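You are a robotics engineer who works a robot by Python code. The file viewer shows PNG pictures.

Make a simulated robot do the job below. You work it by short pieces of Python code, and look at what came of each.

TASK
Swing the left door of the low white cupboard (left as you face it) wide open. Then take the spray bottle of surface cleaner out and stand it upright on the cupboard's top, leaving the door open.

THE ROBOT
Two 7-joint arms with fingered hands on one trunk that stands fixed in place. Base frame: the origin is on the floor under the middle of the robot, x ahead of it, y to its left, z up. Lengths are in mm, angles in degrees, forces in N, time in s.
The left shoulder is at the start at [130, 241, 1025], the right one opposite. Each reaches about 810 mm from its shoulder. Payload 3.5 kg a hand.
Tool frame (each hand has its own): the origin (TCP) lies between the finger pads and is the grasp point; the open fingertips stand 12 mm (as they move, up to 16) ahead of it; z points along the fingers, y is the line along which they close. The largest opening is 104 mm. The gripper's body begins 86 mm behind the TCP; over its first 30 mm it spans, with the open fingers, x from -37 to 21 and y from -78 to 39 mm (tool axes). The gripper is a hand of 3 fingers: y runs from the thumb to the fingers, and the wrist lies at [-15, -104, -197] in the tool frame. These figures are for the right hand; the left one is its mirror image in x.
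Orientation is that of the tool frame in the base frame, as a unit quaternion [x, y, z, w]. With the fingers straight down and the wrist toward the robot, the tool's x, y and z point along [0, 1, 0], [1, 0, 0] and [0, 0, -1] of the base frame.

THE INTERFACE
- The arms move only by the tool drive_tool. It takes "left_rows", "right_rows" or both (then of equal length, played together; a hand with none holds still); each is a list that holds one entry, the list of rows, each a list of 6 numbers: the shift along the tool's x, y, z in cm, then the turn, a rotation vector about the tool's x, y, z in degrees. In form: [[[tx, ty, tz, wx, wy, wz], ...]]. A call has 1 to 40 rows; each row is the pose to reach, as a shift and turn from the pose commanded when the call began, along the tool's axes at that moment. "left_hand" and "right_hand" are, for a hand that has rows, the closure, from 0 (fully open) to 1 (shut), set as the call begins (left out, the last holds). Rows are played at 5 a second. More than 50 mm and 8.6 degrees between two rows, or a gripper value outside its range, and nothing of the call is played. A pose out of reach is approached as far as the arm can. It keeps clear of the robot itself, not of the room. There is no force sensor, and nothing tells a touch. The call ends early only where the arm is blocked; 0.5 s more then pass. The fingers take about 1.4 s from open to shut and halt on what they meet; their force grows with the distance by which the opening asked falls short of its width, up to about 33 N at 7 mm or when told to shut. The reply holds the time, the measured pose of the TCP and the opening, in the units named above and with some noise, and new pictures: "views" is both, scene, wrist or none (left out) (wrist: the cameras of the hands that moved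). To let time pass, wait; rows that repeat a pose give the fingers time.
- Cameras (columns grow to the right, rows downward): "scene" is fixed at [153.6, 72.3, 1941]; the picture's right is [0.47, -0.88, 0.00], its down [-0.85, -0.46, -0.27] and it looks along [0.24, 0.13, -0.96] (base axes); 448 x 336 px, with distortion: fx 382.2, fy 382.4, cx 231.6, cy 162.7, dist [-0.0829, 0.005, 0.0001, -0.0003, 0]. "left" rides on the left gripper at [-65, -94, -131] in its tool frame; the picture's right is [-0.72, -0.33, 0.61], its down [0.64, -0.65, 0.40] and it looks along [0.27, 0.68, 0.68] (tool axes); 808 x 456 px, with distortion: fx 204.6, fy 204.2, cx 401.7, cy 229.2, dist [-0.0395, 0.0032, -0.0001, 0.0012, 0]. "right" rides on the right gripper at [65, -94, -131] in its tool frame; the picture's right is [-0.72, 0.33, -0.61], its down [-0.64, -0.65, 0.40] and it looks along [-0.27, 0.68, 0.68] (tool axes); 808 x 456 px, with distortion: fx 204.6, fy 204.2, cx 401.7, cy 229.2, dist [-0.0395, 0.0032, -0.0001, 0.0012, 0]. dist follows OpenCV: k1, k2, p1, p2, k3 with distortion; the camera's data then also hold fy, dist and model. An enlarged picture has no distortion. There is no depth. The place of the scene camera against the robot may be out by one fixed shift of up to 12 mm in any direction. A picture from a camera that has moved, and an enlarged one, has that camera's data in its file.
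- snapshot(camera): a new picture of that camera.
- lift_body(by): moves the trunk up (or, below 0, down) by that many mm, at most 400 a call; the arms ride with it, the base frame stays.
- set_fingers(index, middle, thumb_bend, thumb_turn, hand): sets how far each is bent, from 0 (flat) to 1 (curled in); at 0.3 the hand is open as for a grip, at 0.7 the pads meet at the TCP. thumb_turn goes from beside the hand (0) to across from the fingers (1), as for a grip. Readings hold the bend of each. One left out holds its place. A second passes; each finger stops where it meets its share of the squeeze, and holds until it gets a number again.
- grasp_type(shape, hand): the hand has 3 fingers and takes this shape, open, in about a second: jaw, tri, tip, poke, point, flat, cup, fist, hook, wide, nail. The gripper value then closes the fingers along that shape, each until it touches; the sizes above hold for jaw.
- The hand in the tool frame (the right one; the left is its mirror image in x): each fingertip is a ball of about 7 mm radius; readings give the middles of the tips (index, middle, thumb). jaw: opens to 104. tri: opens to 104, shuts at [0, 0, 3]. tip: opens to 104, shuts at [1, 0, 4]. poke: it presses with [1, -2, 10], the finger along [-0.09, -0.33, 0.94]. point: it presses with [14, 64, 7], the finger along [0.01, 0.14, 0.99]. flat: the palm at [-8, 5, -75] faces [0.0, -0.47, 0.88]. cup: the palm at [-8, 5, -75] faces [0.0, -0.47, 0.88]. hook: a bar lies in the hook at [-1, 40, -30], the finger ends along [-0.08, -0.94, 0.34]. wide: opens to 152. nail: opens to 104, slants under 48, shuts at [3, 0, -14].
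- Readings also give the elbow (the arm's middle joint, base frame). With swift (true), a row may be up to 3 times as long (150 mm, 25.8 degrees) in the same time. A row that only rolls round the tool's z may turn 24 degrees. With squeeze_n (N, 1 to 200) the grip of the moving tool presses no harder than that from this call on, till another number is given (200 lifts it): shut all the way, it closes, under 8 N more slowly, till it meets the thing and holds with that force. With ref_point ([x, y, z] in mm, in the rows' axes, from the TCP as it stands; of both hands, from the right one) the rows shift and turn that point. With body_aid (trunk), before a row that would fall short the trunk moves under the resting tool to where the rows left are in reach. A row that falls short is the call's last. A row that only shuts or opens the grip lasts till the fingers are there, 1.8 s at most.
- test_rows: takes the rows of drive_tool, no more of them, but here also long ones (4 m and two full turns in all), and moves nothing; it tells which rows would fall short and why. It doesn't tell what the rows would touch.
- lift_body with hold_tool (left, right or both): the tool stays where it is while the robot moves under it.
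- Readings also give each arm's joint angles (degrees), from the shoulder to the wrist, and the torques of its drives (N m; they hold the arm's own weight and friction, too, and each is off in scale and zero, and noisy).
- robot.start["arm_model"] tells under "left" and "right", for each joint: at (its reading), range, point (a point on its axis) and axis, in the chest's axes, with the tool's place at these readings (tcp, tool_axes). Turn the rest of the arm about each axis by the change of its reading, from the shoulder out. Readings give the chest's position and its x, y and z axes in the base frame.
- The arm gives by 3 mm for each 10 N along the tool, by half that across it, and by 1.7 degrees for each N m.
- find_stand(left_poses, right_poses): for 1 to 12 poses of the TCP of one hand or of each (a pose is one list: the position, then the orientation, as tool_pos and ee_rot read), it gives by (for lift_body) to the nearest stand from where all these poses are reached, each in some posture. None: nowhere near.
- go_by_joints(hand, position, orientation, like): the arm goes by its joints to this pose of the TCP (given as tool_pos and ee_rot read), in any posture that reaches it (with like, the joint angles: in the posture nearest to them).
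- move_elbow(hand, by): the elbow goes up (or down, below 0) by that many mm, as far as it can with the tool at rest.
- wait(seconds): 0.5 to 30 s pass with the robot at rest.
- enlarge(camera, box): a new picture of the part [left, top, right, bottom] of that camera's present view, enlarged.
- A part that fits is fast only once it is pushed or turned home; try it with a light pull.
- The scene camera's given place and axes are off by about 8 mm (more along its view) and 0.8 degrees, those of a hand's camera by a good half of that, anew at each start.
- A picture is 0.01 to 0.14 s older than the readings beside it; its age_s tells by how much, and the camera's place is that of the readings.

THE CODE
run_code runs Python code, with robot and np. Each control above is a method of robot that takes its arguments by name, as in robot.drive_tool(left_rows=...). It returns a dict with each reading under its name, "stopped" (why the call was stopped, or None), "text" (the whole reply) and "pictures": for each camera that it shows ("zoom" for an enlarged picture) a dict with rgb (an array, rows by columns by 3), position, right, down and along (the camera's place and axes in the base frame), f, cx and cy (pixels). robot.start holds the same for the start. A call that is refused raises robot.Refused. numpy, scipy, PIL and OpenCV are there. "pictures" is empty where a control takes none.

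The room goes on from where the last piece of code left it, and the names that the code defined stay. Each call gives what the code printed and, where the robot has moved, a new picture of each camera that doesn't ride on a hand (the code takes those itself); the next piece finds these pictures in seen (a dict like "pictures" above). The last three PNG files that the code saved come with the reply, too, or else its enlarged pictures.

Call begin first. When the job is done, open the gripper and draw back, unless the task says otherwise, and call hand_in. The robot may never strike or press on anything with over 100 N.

Request:
begin()

```text
The code runs in /workdir/runs/start0.
time_s: 0.0
left_tool_pos: [395.7, 405.1, 1153.6]
left_ee_rot: [0.708, 0.707, 0.0, 0.0]
left_opening: 103.4
left_shape: jaw
left_bend: [0.3, 0.3, 0.3, 0.97]
left_fingertips: [[-5.3, 57.7, 2.7], [11.0, 59.2, 4.2], [0.4, -59.0, 2.4]]
left_joint angles: [39.3, 114.8, 28.5, 103.0, 115.9, -94.9, 23.6]
left_joint torques: [2.21, 8.98, 3.03, -2.03, -0.07, 0.6, 0.0]
left_elbow: [101.4, 507.7, 1163.1]
right_tool_pos: [565.2, -60.8, 1128.1]
right_ee_rot: [0.707, 0.707, 0.0, 0.0]
right_opening: 103.6
right_shape: jaw
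right_bend: [0.3, 0.3, 0.3, 0.97]
right_fingertips: [[6.2, 58.2, 3.5], [-11.1, 58.9, 3.7], [-0.5, -59.2, 1.5]]
right_joint angles: [129.0, 12.7, -57.4, 82.0, 68.6, -115.2, 59.9]
right_joint torques: [15.71, 0.41, 4.64, -0.96, -0.29, 0.19, -0.08]
right_elbow: [405.0, -284.0, 1145.9]
trunk travel left (down, up): [-125.0, 629.0]
chest position: [110.6, -0.3, 1030.4]
chest axes: [[0.9513, -0.0002, -0.3082], [0.0002, 1.0, 0.0], [0.3082, -0.0001, 0.9513]]
at 0 s; pictures: scene
```

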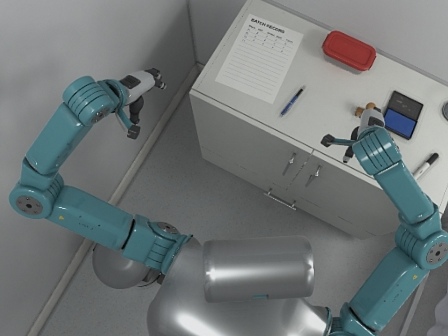

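```python
from PIL import Image
import json
print({k:v for k,v in robot.start.items() if k not in('pictures','text')})
def save(p,name,scale=1):
    im=Image.fromarray(p['rgb'])
    if scale!=1: im=im.resize((int(im.width*scale),int(im.height*scale)),Image.LANCZOS)
    im.save(name)
for c in ['left','right']:
    r=robot.snapshot(camera=c); p=r['pictures'][c]; save(p,c+'.png',1.5)
    print({k:v for k,v in p.items() if k!='rgb'})
r=robot.snapshot(camera='scene'); p=r['pictures']['scene']; save(p,'scene.png',3)
print({k:v for k,v in p.items() if k!='rgb'})
```

```text
{'stopped': None, 'time_s': 0.0, 'left_tool_pos': [395.7, 405.1, 1153.6], 'left_ee_rot': [0.708, 0.707, 0.0, 0.0], 'left_opening': 103.4, 'left_shape': 'jaw', 'left_bend': [0.3, 0.3, 0.3, 0.97], 'left_fingertips': [[-5.3, 57.7, 2.7], [11.0, 59.2, 4.2], [0.4, -59.0, 2.4]], 'left_joint angles': [39.3, 114.8, 28.5, 103.0, 115.9, -94.9, 23.6], 'left_joint torques': [2.21, 8.98, 3.03, -2.03, -0.07, 0.6, 0.0], 'left_elbow': [101.4, 507.7, 1163.1], 'right_tool_pos': [565.2, -60.8, 1128.1], 'right_ee_rot': [0.707, 0.707, 0.0, 0.0], 'right_opening': 103.6, 'right_shape': 'jaw', 'right_bend': [0.3, 0.3, 0.3, 0.97], 'right_fingertips': [[6.2, 58.2, 3.5], [-11.1, 58.9, 3.7], [-0.5, -59.2, 1.5]], 'right_joint angles': [129.0, 12.7, -57.4, 82.0, 68.6, -115.2, 59.9], 'right_joint torques': [15.71, 0.41, 4.64, -0.96, -0.29, 0.19, -0.08], 'right_elbow': [405.0, -284.0, 1145.9], 'trunk travel left (down, up)': [-125.0, 629.0], 'chest position': [110.6, -0.3, 1030.4], 'chest axes': [[0.9513, -0.0002, -0.3082], [0.0002, 1.0, 0.0], [0.3082, -0.0001, 0.9513]], 'arm_model': {'left': {'at': [39.31, 114.79, 28.53, 103.05, 115.87, -94.85, 23.63], 'range': [[-66.0, 170.0], [-23.0, 147.0], [-147.0, 147.0], [2.0, 144.0], [-164.0, 164.0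], [-115.0, 115.0], [-172.0, 172.0]], 'point': [[20.0, 173.5, 0.0], [20.0, 240.5, 0.0], [-4.0, 322.7, 29.4], [-48.5, 508.6, 123.5], [-12.8, 497.1, 209.2], [73.3, 421.3, 359.9], [118.3, 421.3, 328.3]], 'axis': [[0.0, -1.0, 0.0], [0.7737, 0.0, 0.6336], [0.2656, -0.9079, -0.3244], [0.8749, 0.3683, -0.3145], [-0.4545, 0.4, -0.7959], [-0.2311, -0.9158, -0.3284], [-0.8187, 0.0007, 0.5742]], 'slides': [False, False, False, False, False, False, False], 'tcp': [233.4, 406.1, 204.5], 'tool_axes': [[0.001, 1.0, 0.0002], [0.9513, -0.001, 0.3083], [0.3083, -0.0001, -0.9513]]}, 'right': {'at': [129.02, 12.7, -57.41, 81.97, 68.61, -115.17, 59.89], 'range': [[-66.0, 170.0], [-23.0, 147.0], [-147.0, 147.0], [2.0, 144.0], [-164.0, 164.0], [-115.0, 115.0], [-172.0, 172.0]], 'point': [[20.0, -173.5, 0.0], [20.0, -240.5, 0.0], [88.6, -260.4, 55.6], [243.0, -283.2, 200.6], [257.5, -223.0, 270.8], [241.0, -74.8, 387.4], [286.0, -74.8, 355.8]], 'axis': [[0.0, -1.0, 0.0], [0.6296, 0.0, -0.7769], [0.7579, -0.2199, 0.6142], [-0.6225, -0.5255, 0.58], [-0.0874, 0.7831, 0.6157], [0.4971, -0.5014, 0.7082], [0.8185, 0.0, -0.5745]], 'slides': [False, False, False, False, False, False, False], 'tcp': [401.1, -59.7, 231.9], 'tool_axes': [[-0.0002, 1.0, -0.0003], [0.9514, 0.0003, 0.3079], [0.3079, -0.0002, -0.9514]]}}}
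{'position': array([ 301.5,  341.2, 1283.6]), 'right': array([-0.3258, -0.7195, -0.6132]), 'down': array([-0.6527,  0.6405, -0.4046]), 'along': array([ 0.6839,  0.2684, -0.6784]), 'f': 204.6, 'cx': 401.7, 'cy': 229.2, 'fy': 204.2, 'dist': array([-0.0395,  0.0032, -0.0001,  0.0012,  0.    ]), 'model': 'radial', 'age_s': 0.031}
{'position': array([ 469.4,    3.9, 1258.8]), 'right': array([ 0.3265, -0.7186,  0.614 ]), 'down': array([-0.6523, -0.6414, -0.4038]), 'along': array([ 0.684 , -0.2687, -0.6782]), 'f': 204.6, 'cx': 401.7, 'cy': 229.2, 'fy': 204.2, 'dist': array([-0.0395,  0.0032, -0.0001,  0.0012,  0.    ]), 'model': 'radial', 'age_s': 0.014}
{'position': array([ 153.6,   72.3, 1941. ]), 'right': array([ 0.4735, -0.8808,  0.    ]), 'down': array([-0.8483, -0.456 , -0.2693]), 'along': array([ 0.2372,  0.1275, -0.9631]), 'f': 382.2, 'cx': 231.6, 'cy': 162.7, 'fy': 382.4, 'dist': array([-0.0829,  0.005 ,  0.0001, -0.0003,  0.    ]), 'model': 'radial', 'age_s': 0.032}
at 0 s; pictures: left.png, right.png, scene.png
```

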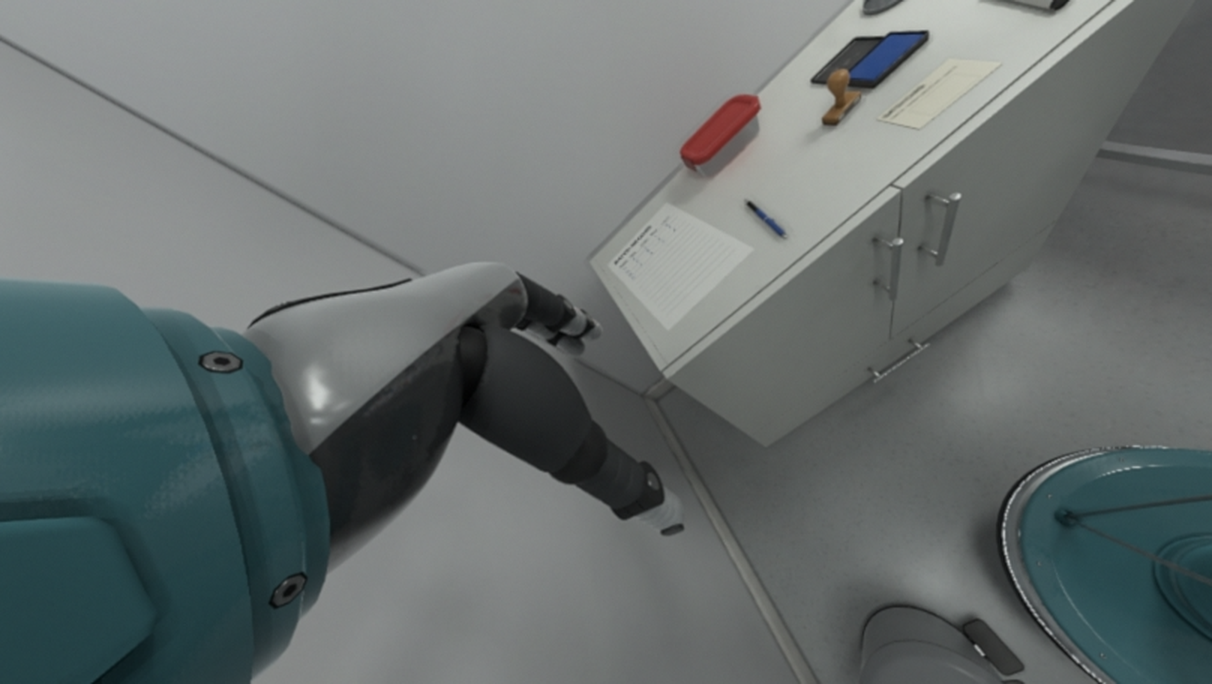

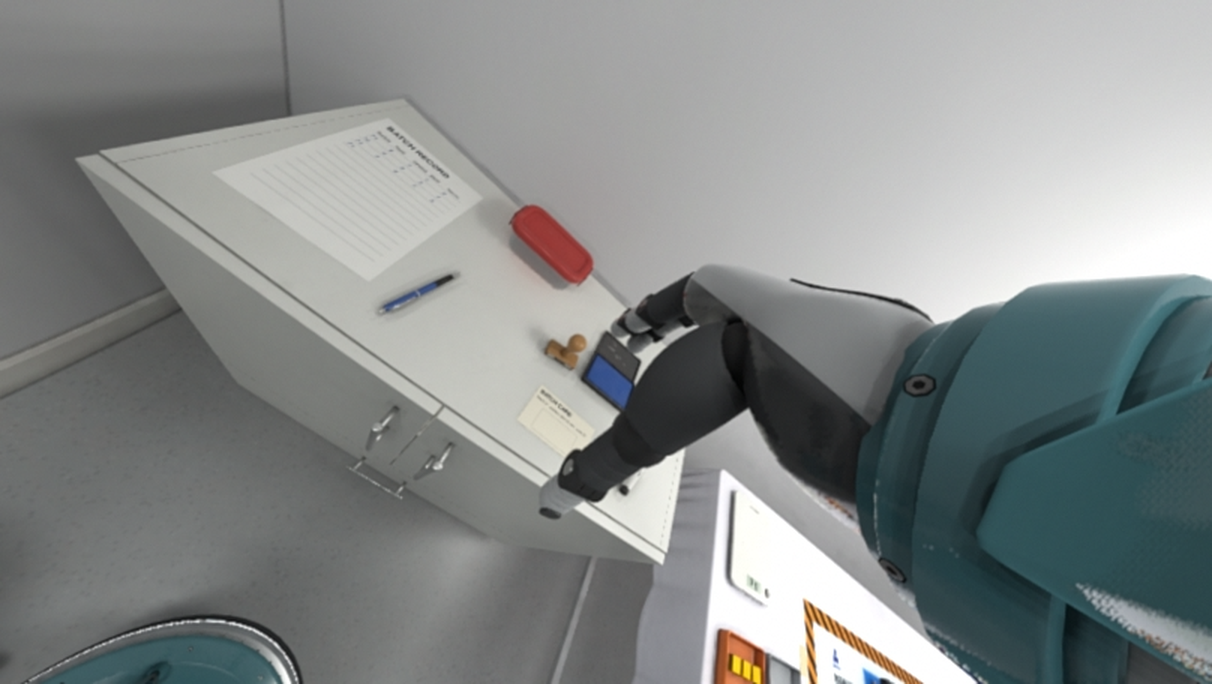

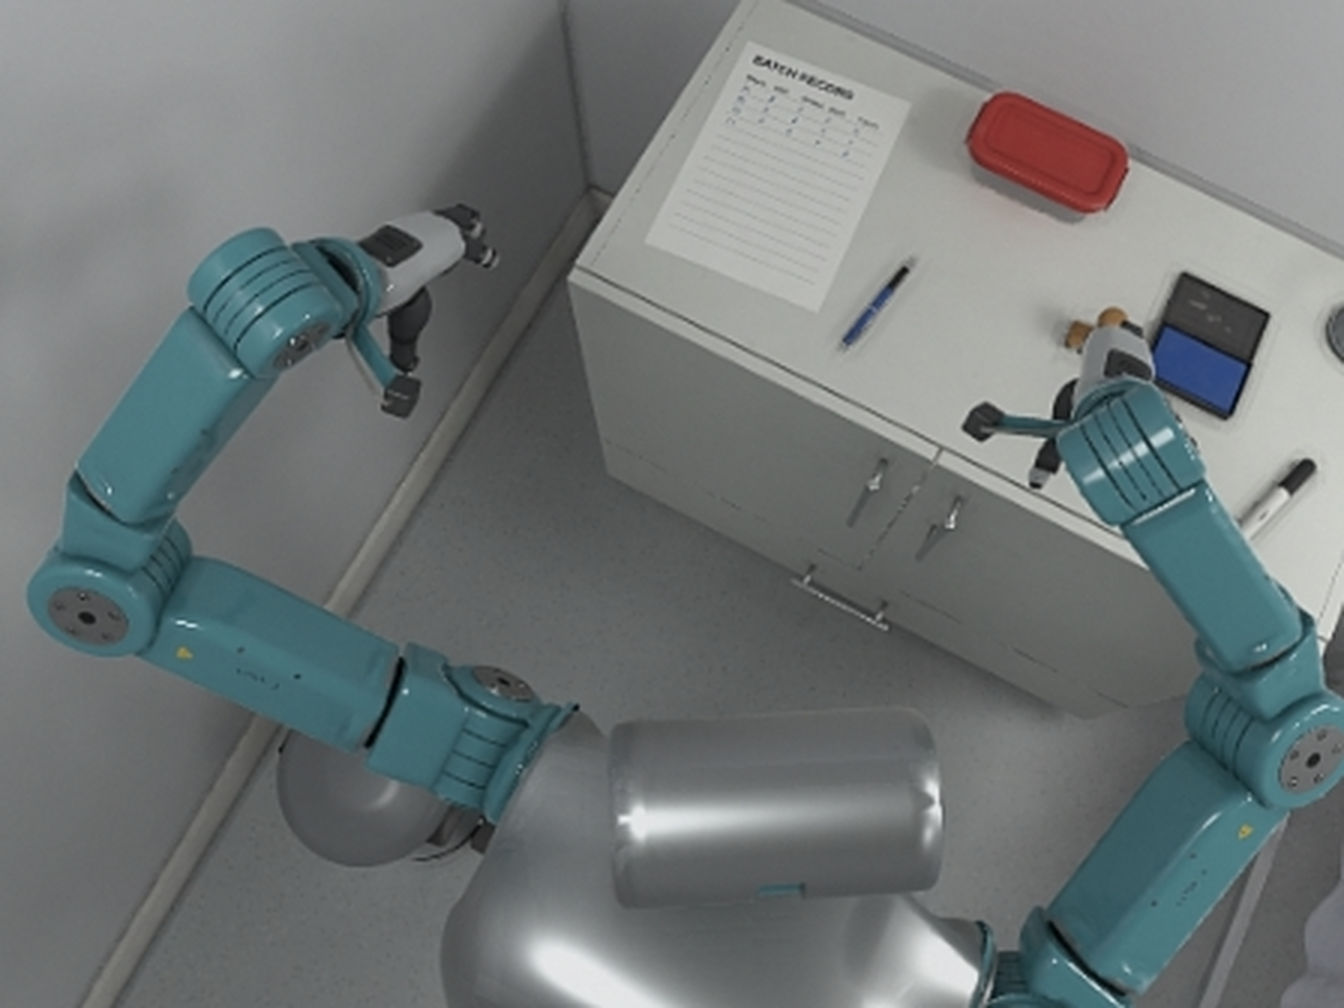

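```python
import cv2
from scipy.spatial.transform import Rotation as Rot
np.set_printoptions(precision=1,suppress=True)
def ray(p,u,v):
    fx=p['f'];fy=p.get('fy',fx)
    if 'dist' in p and p['dist'] is not None:
        K=np.array([[fx,0,p['cx']],[0,fy,p['cy']],[0,0,1.]])
        x,y=cv2.undistortPointsIter(np.array([[[u,v]]],float),K,np.array(p['dist'],float),None,None,(3,100,1e-9))[0,0]
    else:
        x=(u-p['cx'])/fx;y=(v-p['cy'])/fy
    d=np.array(p['right'])*x+np.array(p['down'])*y+np.array(p['along'])
    return np.array(p['position'],float),d/np.linalg.norm(d)
def proj(p,P):
    P=np.atleast_2d(np.array(P,float))-np.array(p['position'])
    c=np.c_[P@np.array(p['right']),P@np.array(p['down']),P@np.array(p['along'])]
    x=c[:,0]/c[:,2];y=c[:,1]/c[:,2]
    if 'dist' in p and p['dist'] is not None:
        k1,k2,p1,p2,k3=p['dist'];r2=x*x+y*y;s=1+k1*r2+k2*r2**2+k3*r2**3
        x,y=x*s+2*p1*x*y+p2*(r2+2*x*x),y*s+p1*(r2+2*y*y)+2*p2*x*y
    return np.c_[x*p['f']+p['cx'],y*p.get('fy',p['f'])+p['cy']]
def tri(*obs):
    A=np.zeros((3,3));b=np.zeros(3);rs=[]
    for p,u,v in obs:
        o,d=ray(p,u,v);M=np.eye(3)-np.outer(d,d);A+=M;b+=M@o;rs.append((o,M))
    X=np.linalg.solve(A,b)
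    return X,[round(float(np.linalg.norm(M@(X-o))),1) for o,M in rs]
def hit(p,u,v,ax,val):
    o,d=ray(p,u,v);return o+d*(val-o[ax])/d[ax]
P0={c:robot.snapshot(camera=c)['pictures'][c] for c in ['left','right','scene']}
def S(u,v,s): return ((u+.5)/s-.5,(v+.5)/s-.5)
def t3(l,r,s):
    obs=[]
    if l: obs.append((P0['left'],*S(*l,1.5)))
    if r: obs.append((P0['right'],*S(*r,1.5)))
    if s: obs.append((P0['scene'],*S(*s,3)))
    return tri(*obs)
print('door top left',t3((663,378),(77,158),(570,277)))
print('split top',t3((900,188),(443,408),(940,450)))
print('L handle top',t3((897,242),(378,428),(876,483)))
print('L handle bottom',t3((892,298),(367,450),(850,525)))
print('R handle top',t3((956,197),(436,466),(950,521)))
print('back left top',t3((589,261),(405,98),None))
print('bottom left',t3((768,446),(240,385),(610,475)))
print('drawer handle',t3((874,381),(349,468),(792,582)),t3((928,344),(402,498),(888,628)))
print('split bottom',t3((892,338),(391,464),(861,567)))
print('paper corner',t3((752,249),(368,281),(818,311)))
z1=robot.enlarge(camera='left',box=[540,90,680,270])['pictures']['zoom'];save(z1,'z1.png')
z2=robot.enlarge(camera='right',box=[210,250,330,350])['pictures']['zoom'];save(z2,'z2.png')
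z3=robot.enlarge(camera='scene',box=[250,135,350,215])['pictures']['zoom'];save(z3,'z3.png')
print(z1['rgb'].shape,z2['rgb'].shape,z3['rgb'].shape, {k:v for k,v in z1.items() if k!='rgb'})
```

```text
door top left (array([601.5, 454.7, 802.7]), [10.2, 10.7, 20.2])
split top (array([599.7,   5.6, 826.2]), [2.8, 20.6, 20.6])
L handle top (array([555.5,  49.1, 773.6]), [6.2, 15.6, 21.2])
L handle bottom (array([552.4,  50.6, 608. ]), [10.1, 16.5, 25.8])
R handle top (array([551. , -37.2, 785.1]), [3.7, 17.3, 20.6])
back left top (array([1070.3,  452.5,  810. ]), [0.7, 0.7])
bottom left (array([604.7, 455.5,  15.9]), [17.2, 14.2, 30.1])
drawer handle (array([558.9,  81.1, 152.5]), [14.4, 20.2, 34.2]) (array([557.2, -79.9, 180.3]), [10.0, 20.6, 30.4])
split bottom (array([592.8,   2.9, 298. ]), [8.0, 22.4, 29.5])
paper corner (array([684.1, 188.6, 824.3]), [7.6, 16.7, 22.4])
(455, 808, 3) (455, 808, 3) (333, 448, 3) {'position': array([ 301.5,  341.2, 1283.6]), 'right': array([-0.3, -0.7, -0.6]), 'down': array([-0.7,  0.6, -0.4]), 'along': array([ 0.7,  0.3, -0.7]), 'f': 476.5, 'cx': -111.4, 'cy': 352.9, 'age_s': 0.031}
at 0 s; pictures: z1.png, z2.png, z3.png
```

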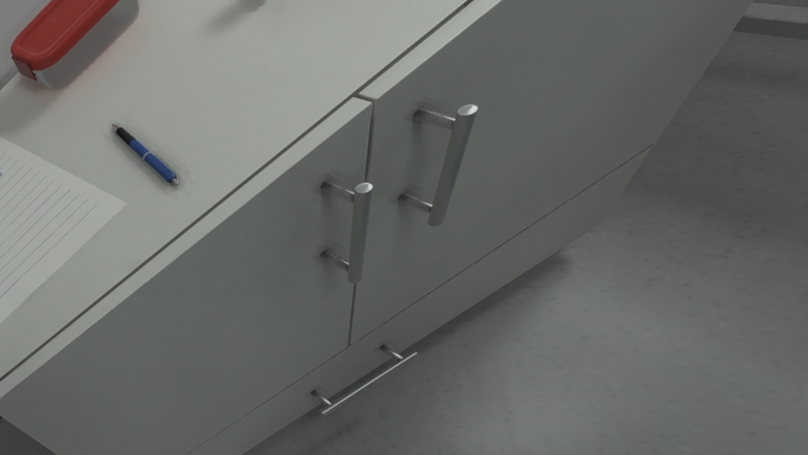

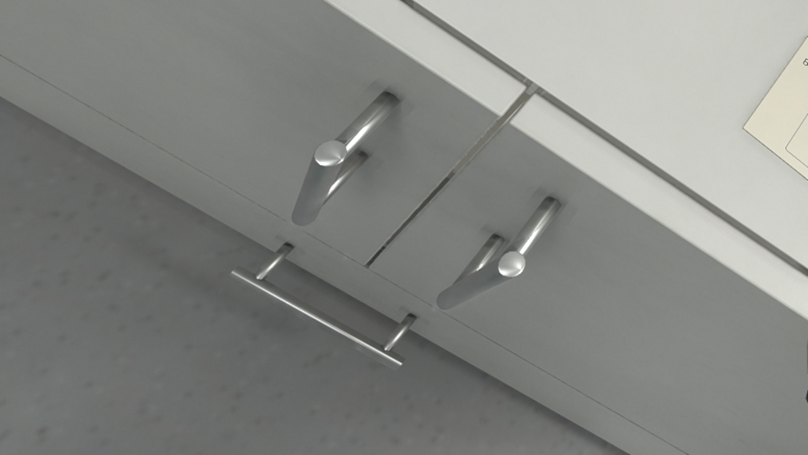

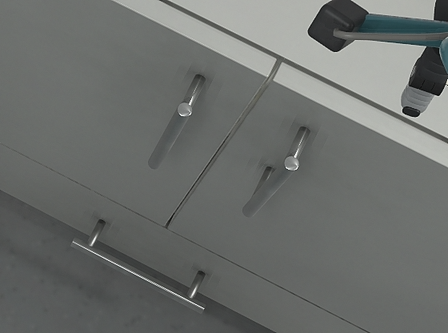

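```python
for n,a,b,c in [('Ltop',(364,188),(330,153),(184,109)),('Lbot',(355,279),(302,218),(153,165)),('Rtop',(467,110),(512,263),(291,162)),('Lpost up',(325,185),(391,98),(199,78)),('Lpost low',(325,254),(363,157),None),('split top front',(372,100),(525,98),(276,68)),('split bot',(349,346),(367,267),(167,227)),('dh l',(323,412),(232,272),(72,243)),('dh r',(417,354),(403,364),(204,309))]:
    X,e=tri((z1,*a),(z2,*b))
    print(n,X,e, (proj(z3,X)[0]-c) if c else '')
print('door top left',t3((663,378),(77,158),None))
print('top left front',t3((665,369),(101,151),None))
print('bottom left',t3((768,446),(240,385),None))
print('paper corner',t3((752,249),(368,281),None))
print('paper corner',t3((669,330),(213,172),None))
print('paper corner',t3((668,203),(484,198),None))
print('wall corner floor',t3((649,395),None,(590,190)))
for uv in [(649,395),(700,480),(800,660)]: print(hit(P0['left'],*S(*uv,1.5),2,80))
for uv in [(590,190),(400,490),(100,1000)]: print(hit(P0['scene'],*S(*uv,3),2,80))
print('bin',hit(P0['scene'],*S(360,790,3),2,300),hit(P0['left'],*S(920,660,1.5),2,300))
```

```text
Ltop [567.3  40.3 766.5] [2.9, 2.9] [ 43.5 -19.6]
Lbot [567.6  39.2 595.5] [2.4, 2.4] [ 41.7 -20.1]
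Rtop [567.9 -53.3 767.2] [2.8, 2.8] [ 47.1 -18.3]
Lpost up [605.4  40.1 746.3] [2.5, 2.5] [ 44.9 -21.7]
Lpost low [606.7  37.5 611.4] [2.3, 2.3] 
split top front [615.3  -8.6 808.3] [7.0, 7.0] [ 47.1 -18.7]
split bot [611.4 -11.5 257.3] [3.0, 3.0] [ 38.6 -17.2]
dh l [571.   73.7 160.9] [3.0, 3.0] [ 38.  -19.5]
dh r [573.9 -99.5 145.1] [3.8, 3.8] [ 40.8 -14.8]
door top left (array([613.1, 453.9, 801.7]), [1.0, 1.0])
top left front (array([624.4, 441.4, 813. ]), [4.4, 4.4])
bottom left (array([613.2, 442. ,  39.8]), [2.8, 2.8])
paper corner (array([703.6, 183.1, 812.9]), [0.1, 0.1])
paper corner (array([688.4, 391.9, 810.4]), [2.0, 2.0])
paper corner (array([1001.3,  202.2,  813. ]), [2.9, 2.9])
wall corner floor (array([883.4, 643.3, 364.9]), [9.8, 9.8])
[1056.8  724.1   80. ]
[628.3 712.4  80. ]
[105.9 717.3  80. ]
[1020.8  758.2   80. ]
[373.3 759.3  80. ]
[-552.4  744.    80. ]
bin [-50.4 496.7 300. ] [ 80.1 439.4 300. ]
at 0 s; pictures: none, as the robot has not moved
```

```python
np.set_printoptions(precision=2,suppress=True)
from scipy.optimize import least_squares
from scipy.spatial.transform import Slerp
AM=robot.start['arm_model']
last=dict(robot.start)
CMD={}
def upd(r):
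    for k,v in r.items():
        if k not in('pictures',): last[k]=v
    return r
def meas(h): return np.array(last[h+'_tool_pos'],float),Rot.from_quat(last[h+'_ee_rot']).as_matrix()
def sync(h=None):
    for x in ([h] if h else ['left','right']): CMD[x]=meas(x)
sync()
def chest(): return np.array(last['chest position'],float),np.array(last['chest axes'],float).T
def fk(h,q,ch=None):
    m=AM[h];cp,cR=ch or chest()
    R=np.eye(3);t=np.zeros(3);pts=[]
    for i in range(7):
        a=np.array(m['axis'][i]);a=a/np.linalg.norm(a);p=np.array(m['point'][i])
        pts.append(R@p+t)
        Ri=Rot.from_rotvec(a*np.radians(q[i]-m['at'][i])).as_matrix()
        t=R@(p-Ri@p)+t;R=R@Ri
    return cp+cR@(R@np.array(m['tcp'])+t),cR@R@np.array(m['tool_axes']).T,[cp+cR@p for p in pts]
def ik(h,P,R,q0,ch=None,w=0.02,elbow=None,we=0.02):
    rg=np.array(AM[h]['range']);q0=np.clip(np.array(q0,float),rg[:,0]+1,rg[:,1]-1)
    def f(q):
        p,r,pts=fk(h,q,ch)
        e=[p-P,np.degrees(Rot.from_matrix(r@R.T).as_rotvec())*3,w*(q-q0)]
        if elbow is not None: e.append(we*(pts[3]-np.array(elbow)))
        return np.concatenate(e)
    s=least_squares(f,q0,bounds=(rg[:,0],rg[:,1]))
    return s.x,np.linalg.norm(s.fun[:6])
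def frame(z,y):
    z=np.array(z,float);z/=np.linalg.norm(z);y=np.array(y,float);y=y-z*(y@z);y/=np.linalg.norm(y)
    return np.c_[np.cross(y,z),y,z]
def Rz(a): return Rot.from_euler('z',a,degrees=True).as_matrix()
def interp(A,B,step=30,astep=6):
    d=np.linalg.norm(B[0]-A[0]);rv=Rot.from_matrix(A[1].T@B[1]).as_rotvec();a=np.degrees(np.linalg.norm(rv))
    n=max(1,int(np.ceil(max(d/step,a/astep))))
    return [(A[0]+(B[0]-A[0])*k/n,A[1]@Rot.from_rotvec(rv*k/n).as_matrix()) for k in range(1,n+1)]
def rows_of(h,poses):
    p0,R0=CMD[h]
    return [[*map(float,R0.T@(p-p0)/10),*map(float,np.degrees(Rot.from_matrix(R0.T@R).as_rotvec()))] for p,R in poses]
def show(h):
    p,R=meas(h)
    print(h,'t',last['time_s'],'pos',p,'err',p-CMD[h][0],'ang %.1f'%np.degrees(np.linalg.norm(Rot.from_matrix(R@CMD[h][1].T).as_rotvec())),'open',last[h+'_opening'],'q',last[h+'_joint angles'],'elb',last[h+'_elbow'],'stop',last['stopped'])
def play(h,poses,grip=None,**kw):
    for i in range(0,len(poses),40):
        ch=poses[i:i+40]
        a={h+'_rows':[rows_of(h,ch)]}
        if grip is not None: a[h+'_hand']=grip
        r=upd(robot.drive_tool(**a,**kw));CMD[h]=ch[-1]
        if r['stopped']:
            show(h);print(r['text']);sync(h);return r
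    show(h);return r
def path(h,way,step=30,astep=6):
    A=CMD[h];out=[]
    for B in way:
        B=(np.array(B[0],float),A[1] if B[1] is None else B[1]);out+=interp(A,B,step,astep);A=B
    return out
def move(h,P,R=None,step=30,astep=6,grip=None,**kw): return play(h,path(h,[(P,R)],step,astep),grip,**kw)
def test(h,poses): 
    r=robot.test_rows(**{h+'_rows':[rows_of(h,poses)]});print(r['text']);return r
def snap(c,name=None,s=1.5):
    p=robot.snapshot(camera=c)['pictures'][c];save(p,name or c+'.png',s);return p
def zoom(c,box,name='z.png'):
    p=robot.enlarge(camera=c,box=box)['pictures']['zoom'];save(p,name);return p
print(fk('left',last['left_joint angles']))
HINGE=np.array([614,445,0.]);H0=np.array([568,40,690.])
def doorpose(th,pitch=45,sgn=1,yaw=0,off=0):
    Q=Rz(-th);p=HINGE+Q@(H0-HINGE)
    R=Q@Rz(yaw)@frame([np.cos(np.radians(pitch)),0,-np.sin(np.radians(pitch))],[0,-sgn,0])
    return p+R[:,2]*off,R
for sgn in(1,-1):
    q=last['left_joint angles']
    for pp in interp(CMD['left'],doorpose(0,sgn=sgn),50,10): q,e=ik('left',*pp,q)
    for th in range(0,101,10):
        q,e=ik('left',*doorpose(th,sgn=sgn),q);pts=fk('left',q)[2]
        print(sgn,th,q.round(),round(e,1),'elb',pts[3].round(),'wr',pts[5].round())
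```

```text
(array([ 395.63,  405.92, 1152.9 ]), array([[ 0.,  1., -0.],
       [ 1., -0., -0.],
       [-0., -0., -1.]]), [array([ 129.66,  173.2 , 1024.24]), array([ 129.67,  240.2 , 1024.24]), array([ 115.92,  322.39, 1059.62]), array([ 102.64,  508.28, 1162.87]), array([ 163.05,  496.85, 1233.38]), array([ 291.48,  421.18, 1350.21]), array([ 324.49,  421.17, 1306.23])])
1 0 [-66. 147.  47. 114. -11. -26.  52.] 28.2 elb [ 395.  387. 1033.] wr [447. 175. 857.]
1 10 [-66. 147.  41. 124. -22. -32.  53.] 2.5 elb [ 394.  389. 1030.] wr [391. 182. 842.]
1 20 [-66. 138.  35. 133. -34. -28.  49.] 0.0 elb [ 365.  431. 1026.] wr [347. 222. 840.]
1 30 [-65. 123.  30. 138. -46. -14.  43.] 0.0 elb [ 307.  486. 1021.] wr [312. 272. 840.]
1 40 [-62. 102.  26. 139. -52.  11.  31.] 0.0 elb [ 207.  533. 1012.] wr [287. 327. 840.]
1 50 [-66.  81.  36. 135. -58.  41.  22.] 0.0 elb [ 99. 541. 997.] wr [271. 386. 840.]
1 60 [-66.  70.  42. 128. -57.  65.  10.] 0.0 elb [ 48. 531. 994.] wr [266. 446. 840.]
1 70 [-66.  68.  47. 117. -58.  83.  -3.] 0.0 elb [ 40. 528. 995.] wr [272. 506. 840.]
1 80 [-66.  72.  49. 103. -60.  97. -17.] 0.0 elb [ 58. 533. 997.] wr [288. 565. 840.]
1 90 [-65.  80.  48.  87. -64. 105. -34.] 0.0 elb [  98.  541. 1001.] wr [313. 620. 840.]
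1 100 [-66.  92.  41.  67. -65. 107. -55.] 0.0 elb [ 163.  541. 1006.] wr [348. 669. 840.]
-1 0 [-66. 147.  63. 115.  52. -71. 172.] 148.9 elb [ 397.  383. 1040.] wr [459. 134. 927.]
-1 10 [-66. 147.  61. 125.  48. -76. 172.] 132.1 elb [ 396.  383. 1039.] wr [409. 129. 923.]
-1 20 [-66. 147.  58. 136.  43. -82. 172.] 120.3 elb [ 396.  384. 1037.] wr [356. 134. 917.]
-1 30 [-66. 143.  50. 144.  33. -81. 172.] 114.2 elb [ 383.  406. 1032.] wr [317. 166. 903.]
-1 40 [-24.  37. -46. 144. -65. -68. 134.] 14.3 elb [-25. 407. 824.] wr [129. 174. 799.]
-1 50 [-25.  71. -54. 144. -74. -69. 165.] 16.1 elb [ 61. 519. 927.] wr [ 88. 273. 795.]
-1 60 [-66.  87. -21. 144. -79. -72. 172.] 22.2 elb [109. 541. 995.] wr [ 69. 330. 816.]
-1 70 [ 102.  147. -143.  129.  -23.   23.  115.] 0.1 elb [-115.  419. 1027.] wr [ 68. 455. 819.]
-1 80 [ 102.  139. -135.  111.  -21.   43.  115.] 0.0 elb [ -84.  455. 1027.] wr [ 78. 550. 819.]
-1 90 [ 106.  127. -132.   90.  -20.   61.  113.] 0.0 elb [ -35.  494. 1012.] wr [105. 641. 819.]
-1 100 [ 117.  111. -142.   61.  -17.   81.  107.] 0.0 elb [ 43. 528. 987.] wr [146. 727. 819.]
at 0 s; pictures: none, as the robot has not moved
```

```python
import time
rng=np.random.default_rng(0)
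def margin(h,q):
    rg=np.array(AM[h]['range']);return np.min(np.minimum(q-rg[:,0],rg[:,1]-q))
def iks(h,P,R,n=25,ch=None):
    rg=np.array(AM[h]['range']);out=[]
    for i in range(n):
        q,e=ik(h,P,R,rng.uniform(rg[:,0],rg[:,1]),ch,w=0.002)
        if e<1: out.append(q)
    return sorted(out,key=lambda q:-margin(h,q))
t=time.time()
for sgn in (1,-1):
  for th in (0,45,90):
    s=iks('left',*doorpose(th,sgn=sgn),n=20)
    print(sgn,th,len(s),time.time()-t)
    for q in s[:6]: print('   ',q.round(),round(margin('left',q)),'elb',fk('left',q)[2][3].round())
```

```text
1 0 7 7.506429433822632
    [ 76.  38. -89. 112.  19. -38.  -7.] 32 elb [347. 404. 891.]
    [ 52.  32. -58. 112.  29. -47. -38.] 32 elb [291. 380. 809.]
    [ 27.   2. -21. 112.  27. -67. -81.] 25 elb [202. 243. 730.]
    [ 24.  -4. -16. 112.  25. -70. -88.] 19 elb [191. 211. 729.]
    [  23.   -8.  -13.  112. -156.   72.   88.] 8 elb [186. 193. 730.]
    [ 119.   19. -143.  112.  -17.  -37.   70.] 4 elb [ 420.  321. 1056.]
1 45 13 13.924285888671875
    [ -39.  117.   -7.  138. -151.  -17.  127.] 6 elb [ 259.  510. 1073.]
    [ -20.   38.   14.  138.   92.  -80. -132.] 6 elb [  9. 432. 823.]
    [ -42.  128.  -10.  138. -125.  -25.  103.] 6 elb [ 302.  481. 1089.]
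    [ 27.  90. -60. 138. -57.  26.  28.] 6 elb [ 148.  542. 1004.]
    [-23.  92. -11. 138. -54.  25.  25.] 6 elb [ 153.  542. 1008.]
    [-64.  89.  31. 138. -58.  27.  28.] 2 elb [ 145.  542. 1001.]
1 90 16 25.727214336395264
    [  98.   23.  120.   87. -133.  -89.   63.] 26 elb [391. 382. 966.]
    [  96.   22.  117.   87.   50.   92. -119.] 23 elb [391. 376. 954.]
    [ 50.  97. -79.  87. 125. -96. 141.] 19 elb [ 129.  543. 1036.]
    [  77.   97. -102.   87.  122.  -99.  143.] 16 elb [ 118.  543. 1025.]
    [  86.   98. -110.   87.  -59.  100.  -37.] 15 elb [ 113.  543. 1020.]
    [-24. 113. -32.  87. 150. -80. 123.] 14 elb [ 217.  524. 1085.]
-1 0 17 35.460469007492065
    [ 104.  -11. -127.   85. -120.  101.   31.] 12 elb [419. 160. 986.]
    [ 108.  -14. -132.   85. -115.   97.   33.] 9 elb [ 417.  146. 1003.]
    [ 32. -19. -41.  85. 118. 100. -46.] 4 elb [219. 124. 759.]
    [  46.   -8.  -58.   85.  -39. -114.  146.] 1 elb [281. 175. 770.]
    [ 29. -23. -37.  85. -67. -96. 132.] 0 elb [205. 108. 762.]
    [ 116.  -23. -144.   85. -101.   85.   37.] 0 elb [ 401.  107. 1040.]
-1 45 0 41.76366448402405
-1 90 14 51.84786319732666
    [  5. 106. -86.  90.  47.  73.  65.] 41 elb [ 144.  538. 1076.]
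    [   2.  106.  -84.   90. -132.  -73. -116.] 32 elb [ 147.  538. 1076.]
    [-38.  33.  59.  90. 117. -85. -39.] 28 elb [-62. 424. 877.]
    [145.  71. 119.  90.  61.  83.  57.] 25 elb [ 199.  533. 1059.]
    [  63.  110. -122.   90.   22.   62.   82.] 25 elb [  61.  531. 1073.]
    [124.  65. 128.  90.  70.  93.  53.] 19 elb [ 236.  524. 1036.]
at 0 s; pictures: none, as the robot has not moved
```

```python
r=upd(robot.lift_body(by=80));print(r['text']);sync()
pre=(np.array([420,120,900.]),doorpose(0)[1])
test('left',path('left',[pre],50,8))
q=np.array([76,38,-89,112,19,-38,-7.])
for th in range(0,101,10):
    q,e=ik('left',*doorpose(th),q);pts=fk('left',q)[2]
    print(th,q.round(),round(e,1),'elb',pts[3].round(),'wr',pts[5].round())
q,e=ik('left',*pre,[76,38,-89,112,19,-38,-7.]);print(q,e,fk('left',q)[2])
```

```text
time_s: 1.6
left_tool_pos: [396.6, 406.8, 1231.4]
left_ee_rot: [0.708, 0.706, -0.002, -0.002]
left_opening: 103.4
left_shape: jaw
left_bend: [0.3, 0.3, 0.3, 0.97]
left_fingertips: [[-5.3, 57.7, 2.7], [11.0, 59.2, 4.2], [0.4, -59.0, 2.4]]
left_joint angles: [28.2, 119.2, 26.6, 99.3, 117.2, -88.2, 20.9]
left_joint torques: [3.76, 9.73, 3.71, -2.48, 0.06, 0.48, -0.05]
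left_elbow: [82.0, 497.1, 1265.5]
right_tool_pos: [565.2, -60.1, 1205.5]
right_ee_rot: [0.708, 0.706, -0.002, -0.002]
right_opening: 103.6
right_shape: jaw
right_bend: [0.3, 0.3, 0.3, 0.97]
right_fingertips: [[6.2, 58.2, 3.5], [-11.1, 58.9, 3.7], [-0.5, -59.2, 1.5]]
right_joint angles: [120.1, 8.5, -52.6, 73.7, 59.3, -115.1, 51.9]
right_joint torques: [17.43, 0.57, 4.92, -0.42, -0.17, 0.09, -0.02]
right_elbow: [379.6, -259.7, 1214.5]
trunk travel left (down, up): [-205.0, 549.0]
chest position: [79.4, 0.6, 1110.4]
chest axes: [[0.976, -0.0001, -0.2177], [0.0, 1.0, -0.0002], [0.2177, 0.0002, 0.976]]
left hand would fall short: row 7, 8, 9, 10, 11, 12, 13 (row 7: joint 4 at its end (1 is at the shoulder); short by 28.0 mm and 6.0 degrees; the last pose is in reach with the trunk moved by 50.0 mm; with body_aid the robot looks for a place from which the rows are in reach)
left fingertips at the last pose, as now bent (base frame): [[420.0, 61.0, 896.0], [433.0, 60.0, 907.0], [423.0, 178.0, 901.0]]
0 [ 65.  32. -91.  93.  13. -24.  -7.] 0.0 elb [314. 374. 940.] wr [439. 144. 840.]
10 [ 64.  41. -96. 105.  12. -20. -11.] 0.0 elb [291. 417. 951.] wr [390. 179. 840.]
20 [  66.   50. -103.  114.   10.  -13.  -16.] 0.0 elb [268. 455. 974.] wr [347. 222. 840.]
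30 [  73.   59. -117.  120.    7.   -2.  -20.] 0.0 elb [ 247.  486. 1008.] wr [312. 272. 840.]
40 [  85.   66. -134.  121.   -2.   11.  -20.] 0.0 elb [ 227.  509. 1044.] wr [287. 327. 840.]
50 [  95.   74. -147.  118.  -18.   26.  -16.] 0.0 elb [ 194.  526. 1069.] wr [271. 386. 840.]
60 [  98.   83. -147.  111.  -33.   45.  -15.] 0.0 elb [ 150.  538. 1077.] wr [266. 446. 840.]
70 [  99.   86. -146.  101.  -40.   62.  -22.] 0.0 elb [ 132.  541. 1080.] wr [272. 506. 840.]
80 [  99.   84. -146.   87.  -42.   76.  -34.] 0.0 elb [ 145.  539. 1079.] wr [288. 565. 840.]
90 [  94.   77. -146.   69.  -42.   86.  -50.] 0.0 elb [ 180.  531. 1070.] wr [313. 620. 840.]
100 [  81.   65. -144.   42.  -39.   96.  -70.] 0.0 elb [ 225.  506. 1031.] wr [348. 669. 840.]
[ 97.38  64.51 -98.22 144.    43.54 -39.59  -9.23] 25.1548548692507 [array([  98.92,  174.1 , 1106.01]), array([  98.92,  241.1 , 1106.  ]), array([ 137.74,  322.82, 1102.51]), array([ 253.4 ,  501.14, 1087.91]), array([ 296.01,  419.17, 1073.16]), array([ 327.94,  233.45, 1054.25]), array([ 354.27,  198.14, 1021.34])]
at 2 s; pictures: scene
```

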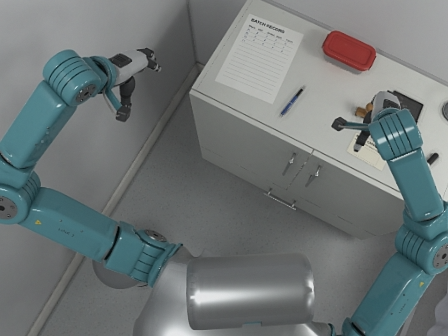

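```python
Rg=doorpose(0)[1]
way=[([560,250,1080],None),([560,120,960],Rg),([490,50,790],Rg)]
test('left',path('left',way,50,8))
for w in way[1:]:
    q,e=ik('left',np.array(w[0]),w[1],[76,38,-89,112,19,-38,-7.]);print(q,e,fk('left',q)[2][3])
```

```text
left hand would fall short: row 23 (row 23: joint 1, 2 at its end (1 is at the shoulder); short by 31.0 mm and 0.0 degrees; another posture of the arm reaches the last pose; with body_aid the robot looks for a place from which the rows are in reach)
left fingertips at the last pose, as now bent (base frame): [[491.0, -9.0, 786.0], [503.0, -10.0, 798.0], [494.0, 108.0, 791.0]]
[ 95.67  54.2  -80.97 121.84  63.8  -43.88 -28.84] 0.02140377338601747 [ 297.49  469.14 1086.57]
[ 70.08  42.92 -89.8  124.35  14.53 -44.7   -2.86] 0.004092243683702987 [301.87 425.44 976.99]
at 2 s; pictures: scene
```

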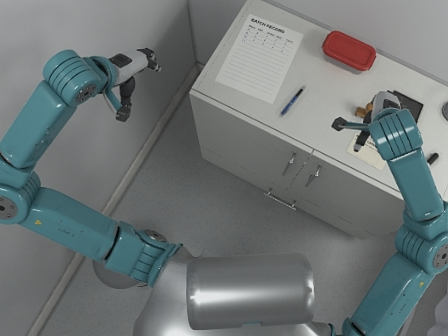

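```python
def jcheck(h,q1,n=8):
    q0=np.array(last[h+'_joint angles'])
    for s in np.linspace(0,1,n+1):
        p,R,pts=fk(h,q0+(q1-q0)*s);print('tcp',p.round(),'elb',pts[3].round(),'wr',pts[5].round())
Pv=np.array([540,170,1000.])
q,e=ik('left',Pv,Rg,[90,55,-81,122,64,-44,-29.]);print(q,e);jcheck('left',q)
```

```text
[ 97.38  64.29 -74.61 125.53  77.87 -46.49 -39.08] 0.007314864740357151
tcp [ 398.  407. 1232.] elb [  81.  498. 1265.] wr [ 294.  423. 1430.]
tcp [ 411.  443. 1191.] elb [  75.  518. 1228.] wr [ 300.  462. 1384.]
tcp [ 431.  457. 1145.] elb [  79.  532. 1190.] wr [ 314.  483. 1334.]
tcp [ 456.  449. 1100.] elb [  94.  540. 1154.] wr [ 335.  485. 1285.]
tcp [ 485.  419. 1062.] elb [ 118.  543. 1125.] wr [ 360.  467. 1242.]
tcp [ 513.  371. 1034.] elb [ 148.  540. 1103.] wr [ 385.  432. 1207.]
tcp [ 534.  309. 1017.] elb [ 184.  532. 1091.] wr [ 403.  384. 1182.]
tcp [ 544.  240. 1007.] elb [ 220.  518. 1090.] wr [ 413.  329. 1164.]
tcp [ 540.  170. 1000.] elb [ 255.  501. 1100.] wr [ 411.  274. 1150.]
at 2 s; pictures: none, as the robot has not moved
```

```python
def goj(h,P,R,like=None):
    a=dict(hand=h,position=[float(x) for x in P],orientation=[float(x) for x in Rot.from_matrix(R).as_quat()])
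    if like is not None:a['like']=[float(x) for x in like]
    r=upd(robot.go_by_joints(**a));CMD[h]=(np.array(P,float),R);show(h)
    if r['stopped']: print(r['text']);sync(h)
    return r
goj('left',Pv,Rg,q)
pA=snap('left');pB=snap('right')
test('left',path('left',[([490,50,790],Rg)]+[doorpose(t) for t in range(0,100,5)],500,80))
```

```text
left t 4.7 pos [540.3 169.4 999.7] err [ 0.3 -0.6 -0.3] ang 0.2 open 103.7 q [95.1, 64.0, -72.2, 125.2, 77.9, -47.1, -39.8] elb [253.0, 497.6, 1096.1] stop None
every row is in reach
left fingertips at the last pose, as now bent (base frame): [[157.0, 533.0, 684.0], [155.0, 521.0, 695.0], [273.0, 520.0, 689.0]]
at 5 s; pictures: scene, left.png, right.png
```

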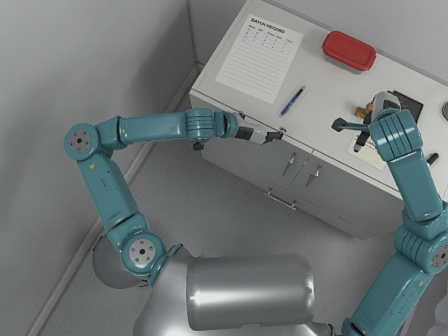

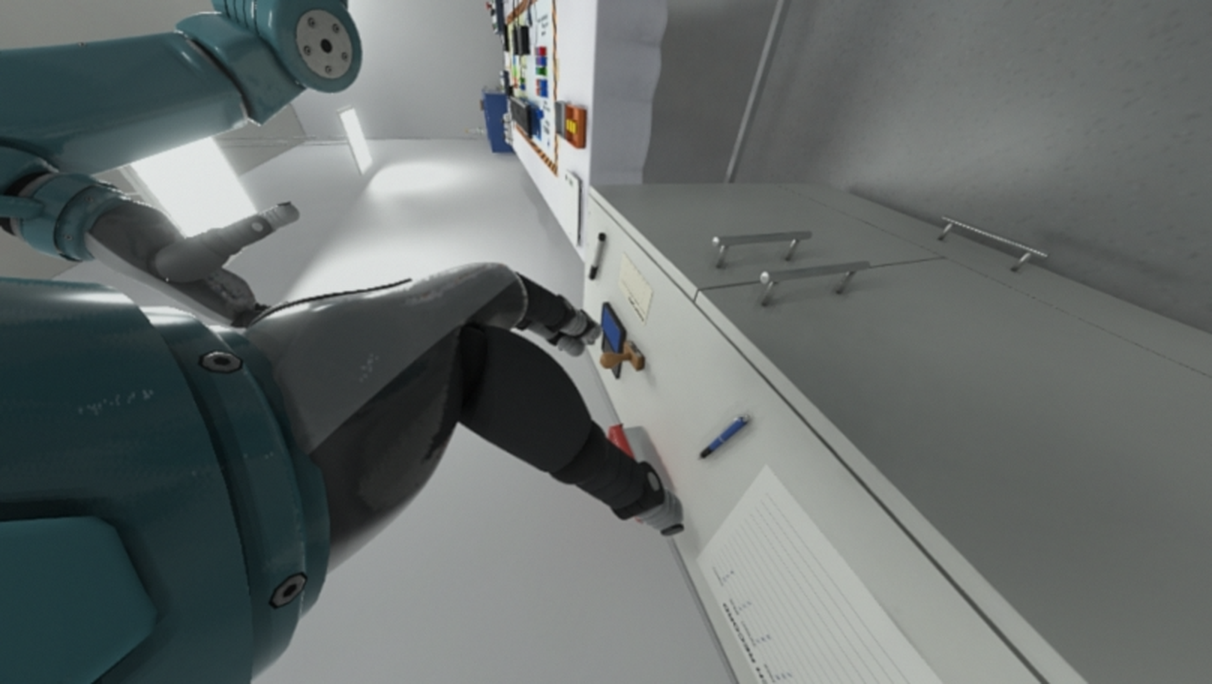

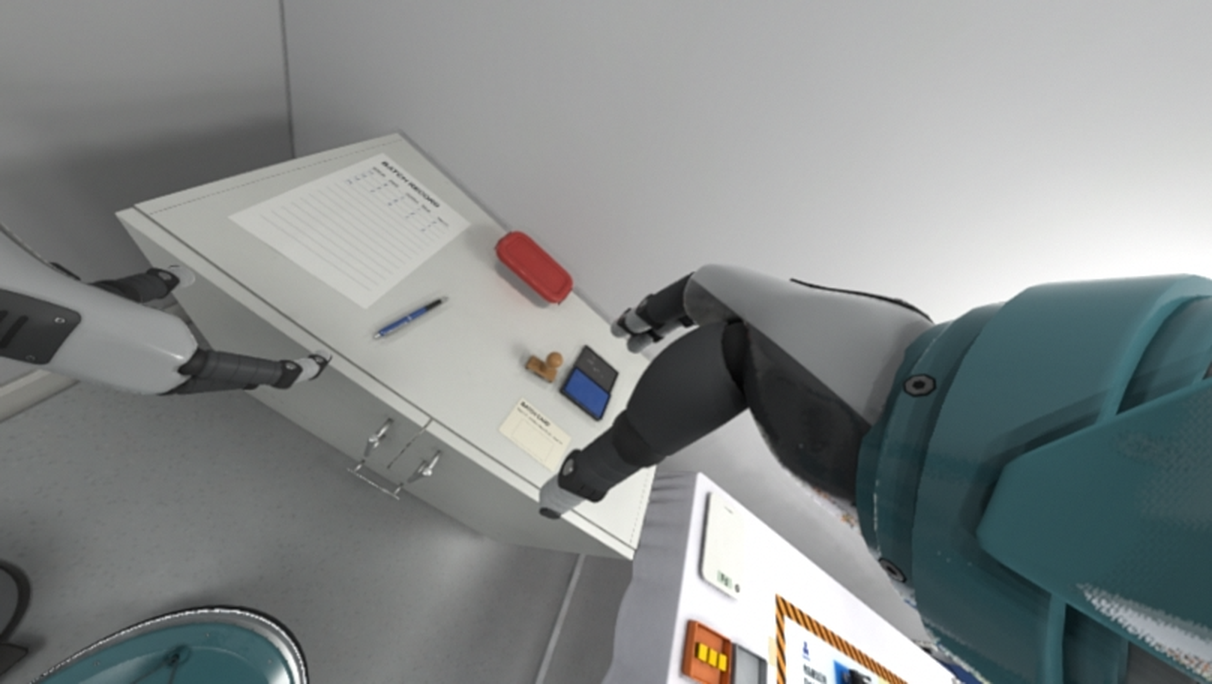

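```python
zA=zoom('left',[450,130,610,220],'zA.png')
move('left',[490,45,770],Rg)
pC=snap('left')
print(proj(pC,[[568,40,767],[568,40,595]]))
```

```text
left t 7.0 pos [491.4  46.4 771.5] err [1.4 1.4 1.5] ang 0.1 open 103.7 q [60.1, 41.2, -81.5, 121.2, 14.9, -44.0, -11.0] elb [281.7, 418.5, 943.5] stop None
[[401.23 306.1 ]
 [519.67 271.03]]
at 7 s; pictures: scene, zA.png, left.png
```

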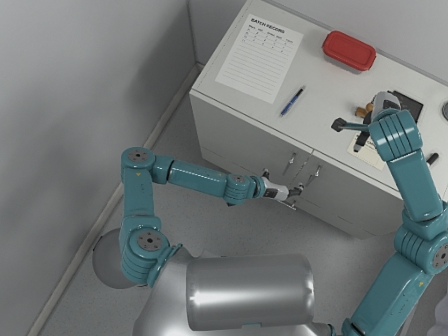

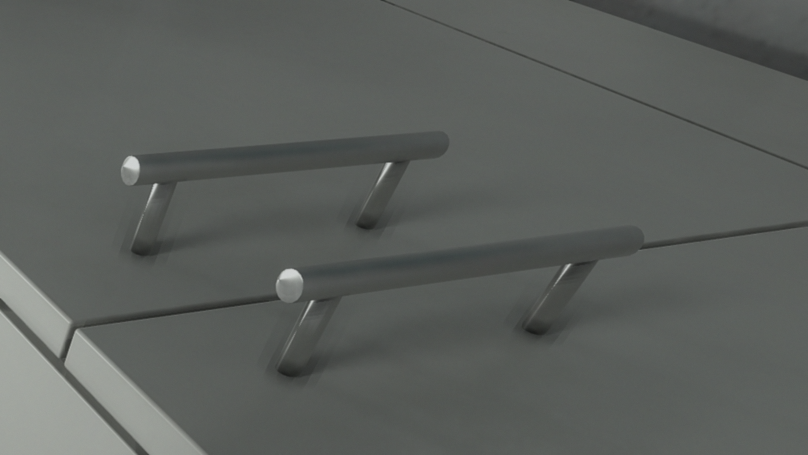

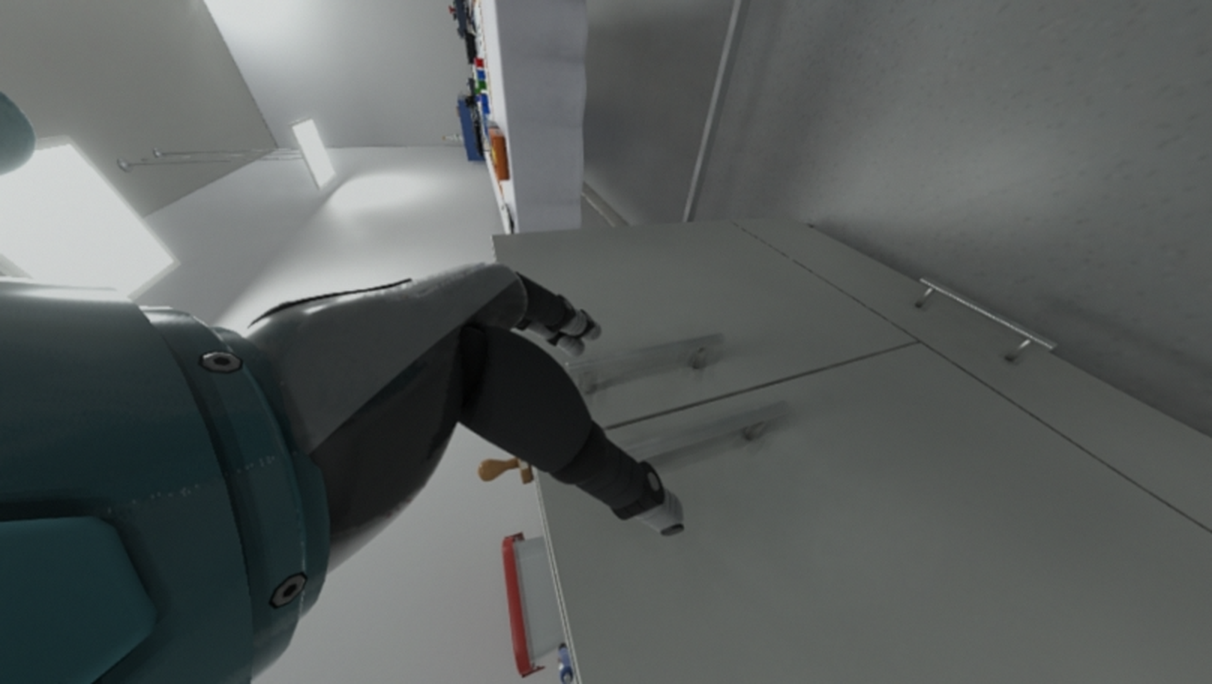

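```python
zC=zoom('left',[400,200,560,320],'zC.png')
print(tri((z1,364,188),(z2,330,153),(zA,290,285)), tri((z1,364,188),(zA,290,285)))
print(tri((z1,355,276),(z2,303,215),(zA,637,239)), tri((z1,355,276),(zA,637,239)))
print(tri((z1,325,185),(z2,391,98),(zA,290,368)),tri((z1,325,254),(z2,363,157),(zA,536,327)))
print(tri((z1,467,110),(z2,512,263),(zA,131,171)))
print(proj(zC,[[568,40,595],[606,39,611]]))
pB=snap('right')
```

```text
(array([566.44,  39.7 , 763.23]), [2.0, 4.6, 3.7]) (array([572.57,  28.31, 747.54]), [1.4, 1.4])
(array([567.12,  39.23, 591.89]), [5.2, 5.0, 7.4]) (array([563.28,  40.24, 595.68]), [5.9, 5.9])
(array([605.14,  39.38, 741.99]), [2.1, 4.2, 3.7]) (array([606.28,  37.04, 606.47]), [2.2, 4.0, 3.9])
(array([566.6 , -54.29, 765.01]), [1.4, 4.7, 3.9])
[[547.12 266.33]
 [469.49 330.99]]
at 7 s; pictures: zC.png, right.png
```

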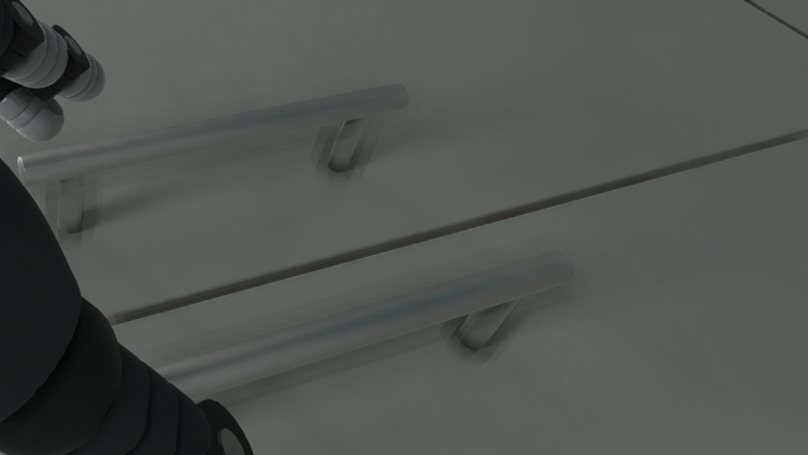

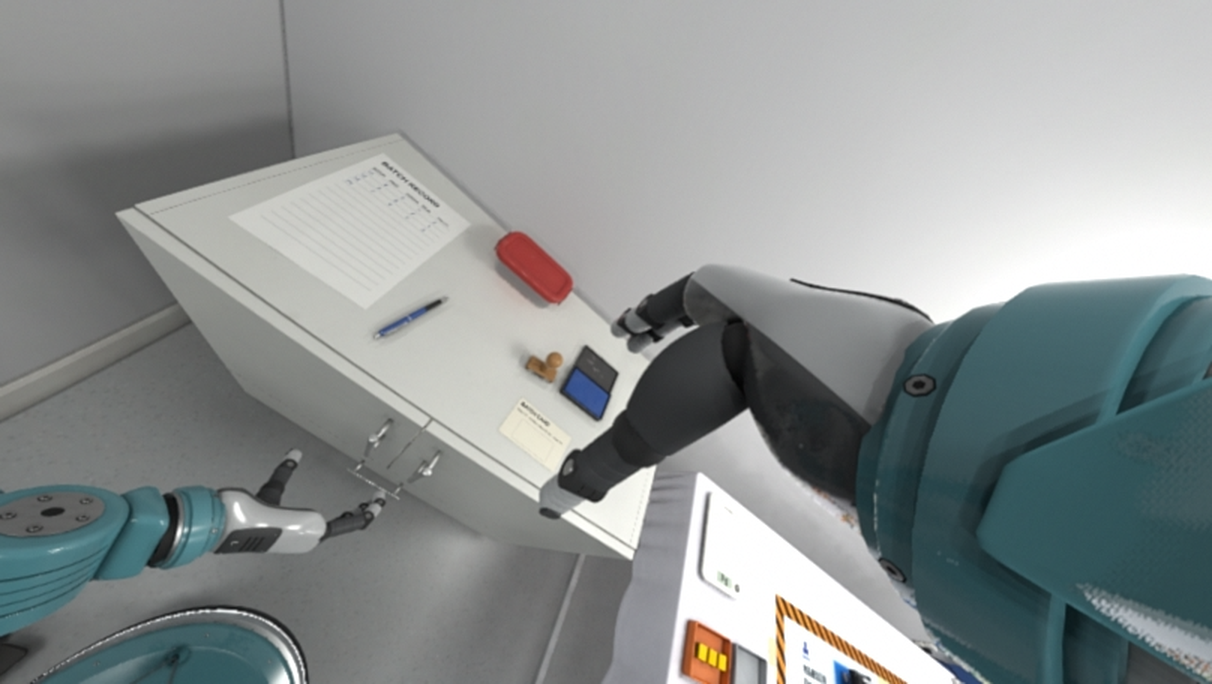

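```python
HINGE=np.array([614,442,0.]);H0=np.array([571,39,675.])
p,R=doorpose(0,off=-60)
move('left',p,R,grip=0.35)
move('left',*doorpose(0),step=12)
pD=snap('left');zD=zoom('right',[200,260,320,360],'zD.png')
print(last['left_fingertips'],last['left_joint torques'])
```

```text
left t 8.1 pos [528.5  39.9 718.4] err [-0.07  0.9   0.97] ang 0.2 open 63.5 q [58.4, 35.7, -82.6, 105.4, 14.1, -33.5, -13.4] elb [287.9, 390.8, 927.7] stop None
left t 9.7 pos [569.7  37.7 675. ] err [-1.3 -1.3  0. ] ang 0.2 open 69.3 q [59.7, 29.8, -84.9, 88.6, 16.7, -22.6, -16.2] elb [300.1, 366.9, 922.3] stop None
[[-6.8, 41.0, 3.6], [10.9, 40.8, 3.7], [0.4, -41.1, 3.6]] [11.1, 0.21, 4.1, 3.08, 0.0, 0.63, -0.02]
at 10 s; pictures: scene, left.png, zD.png
```

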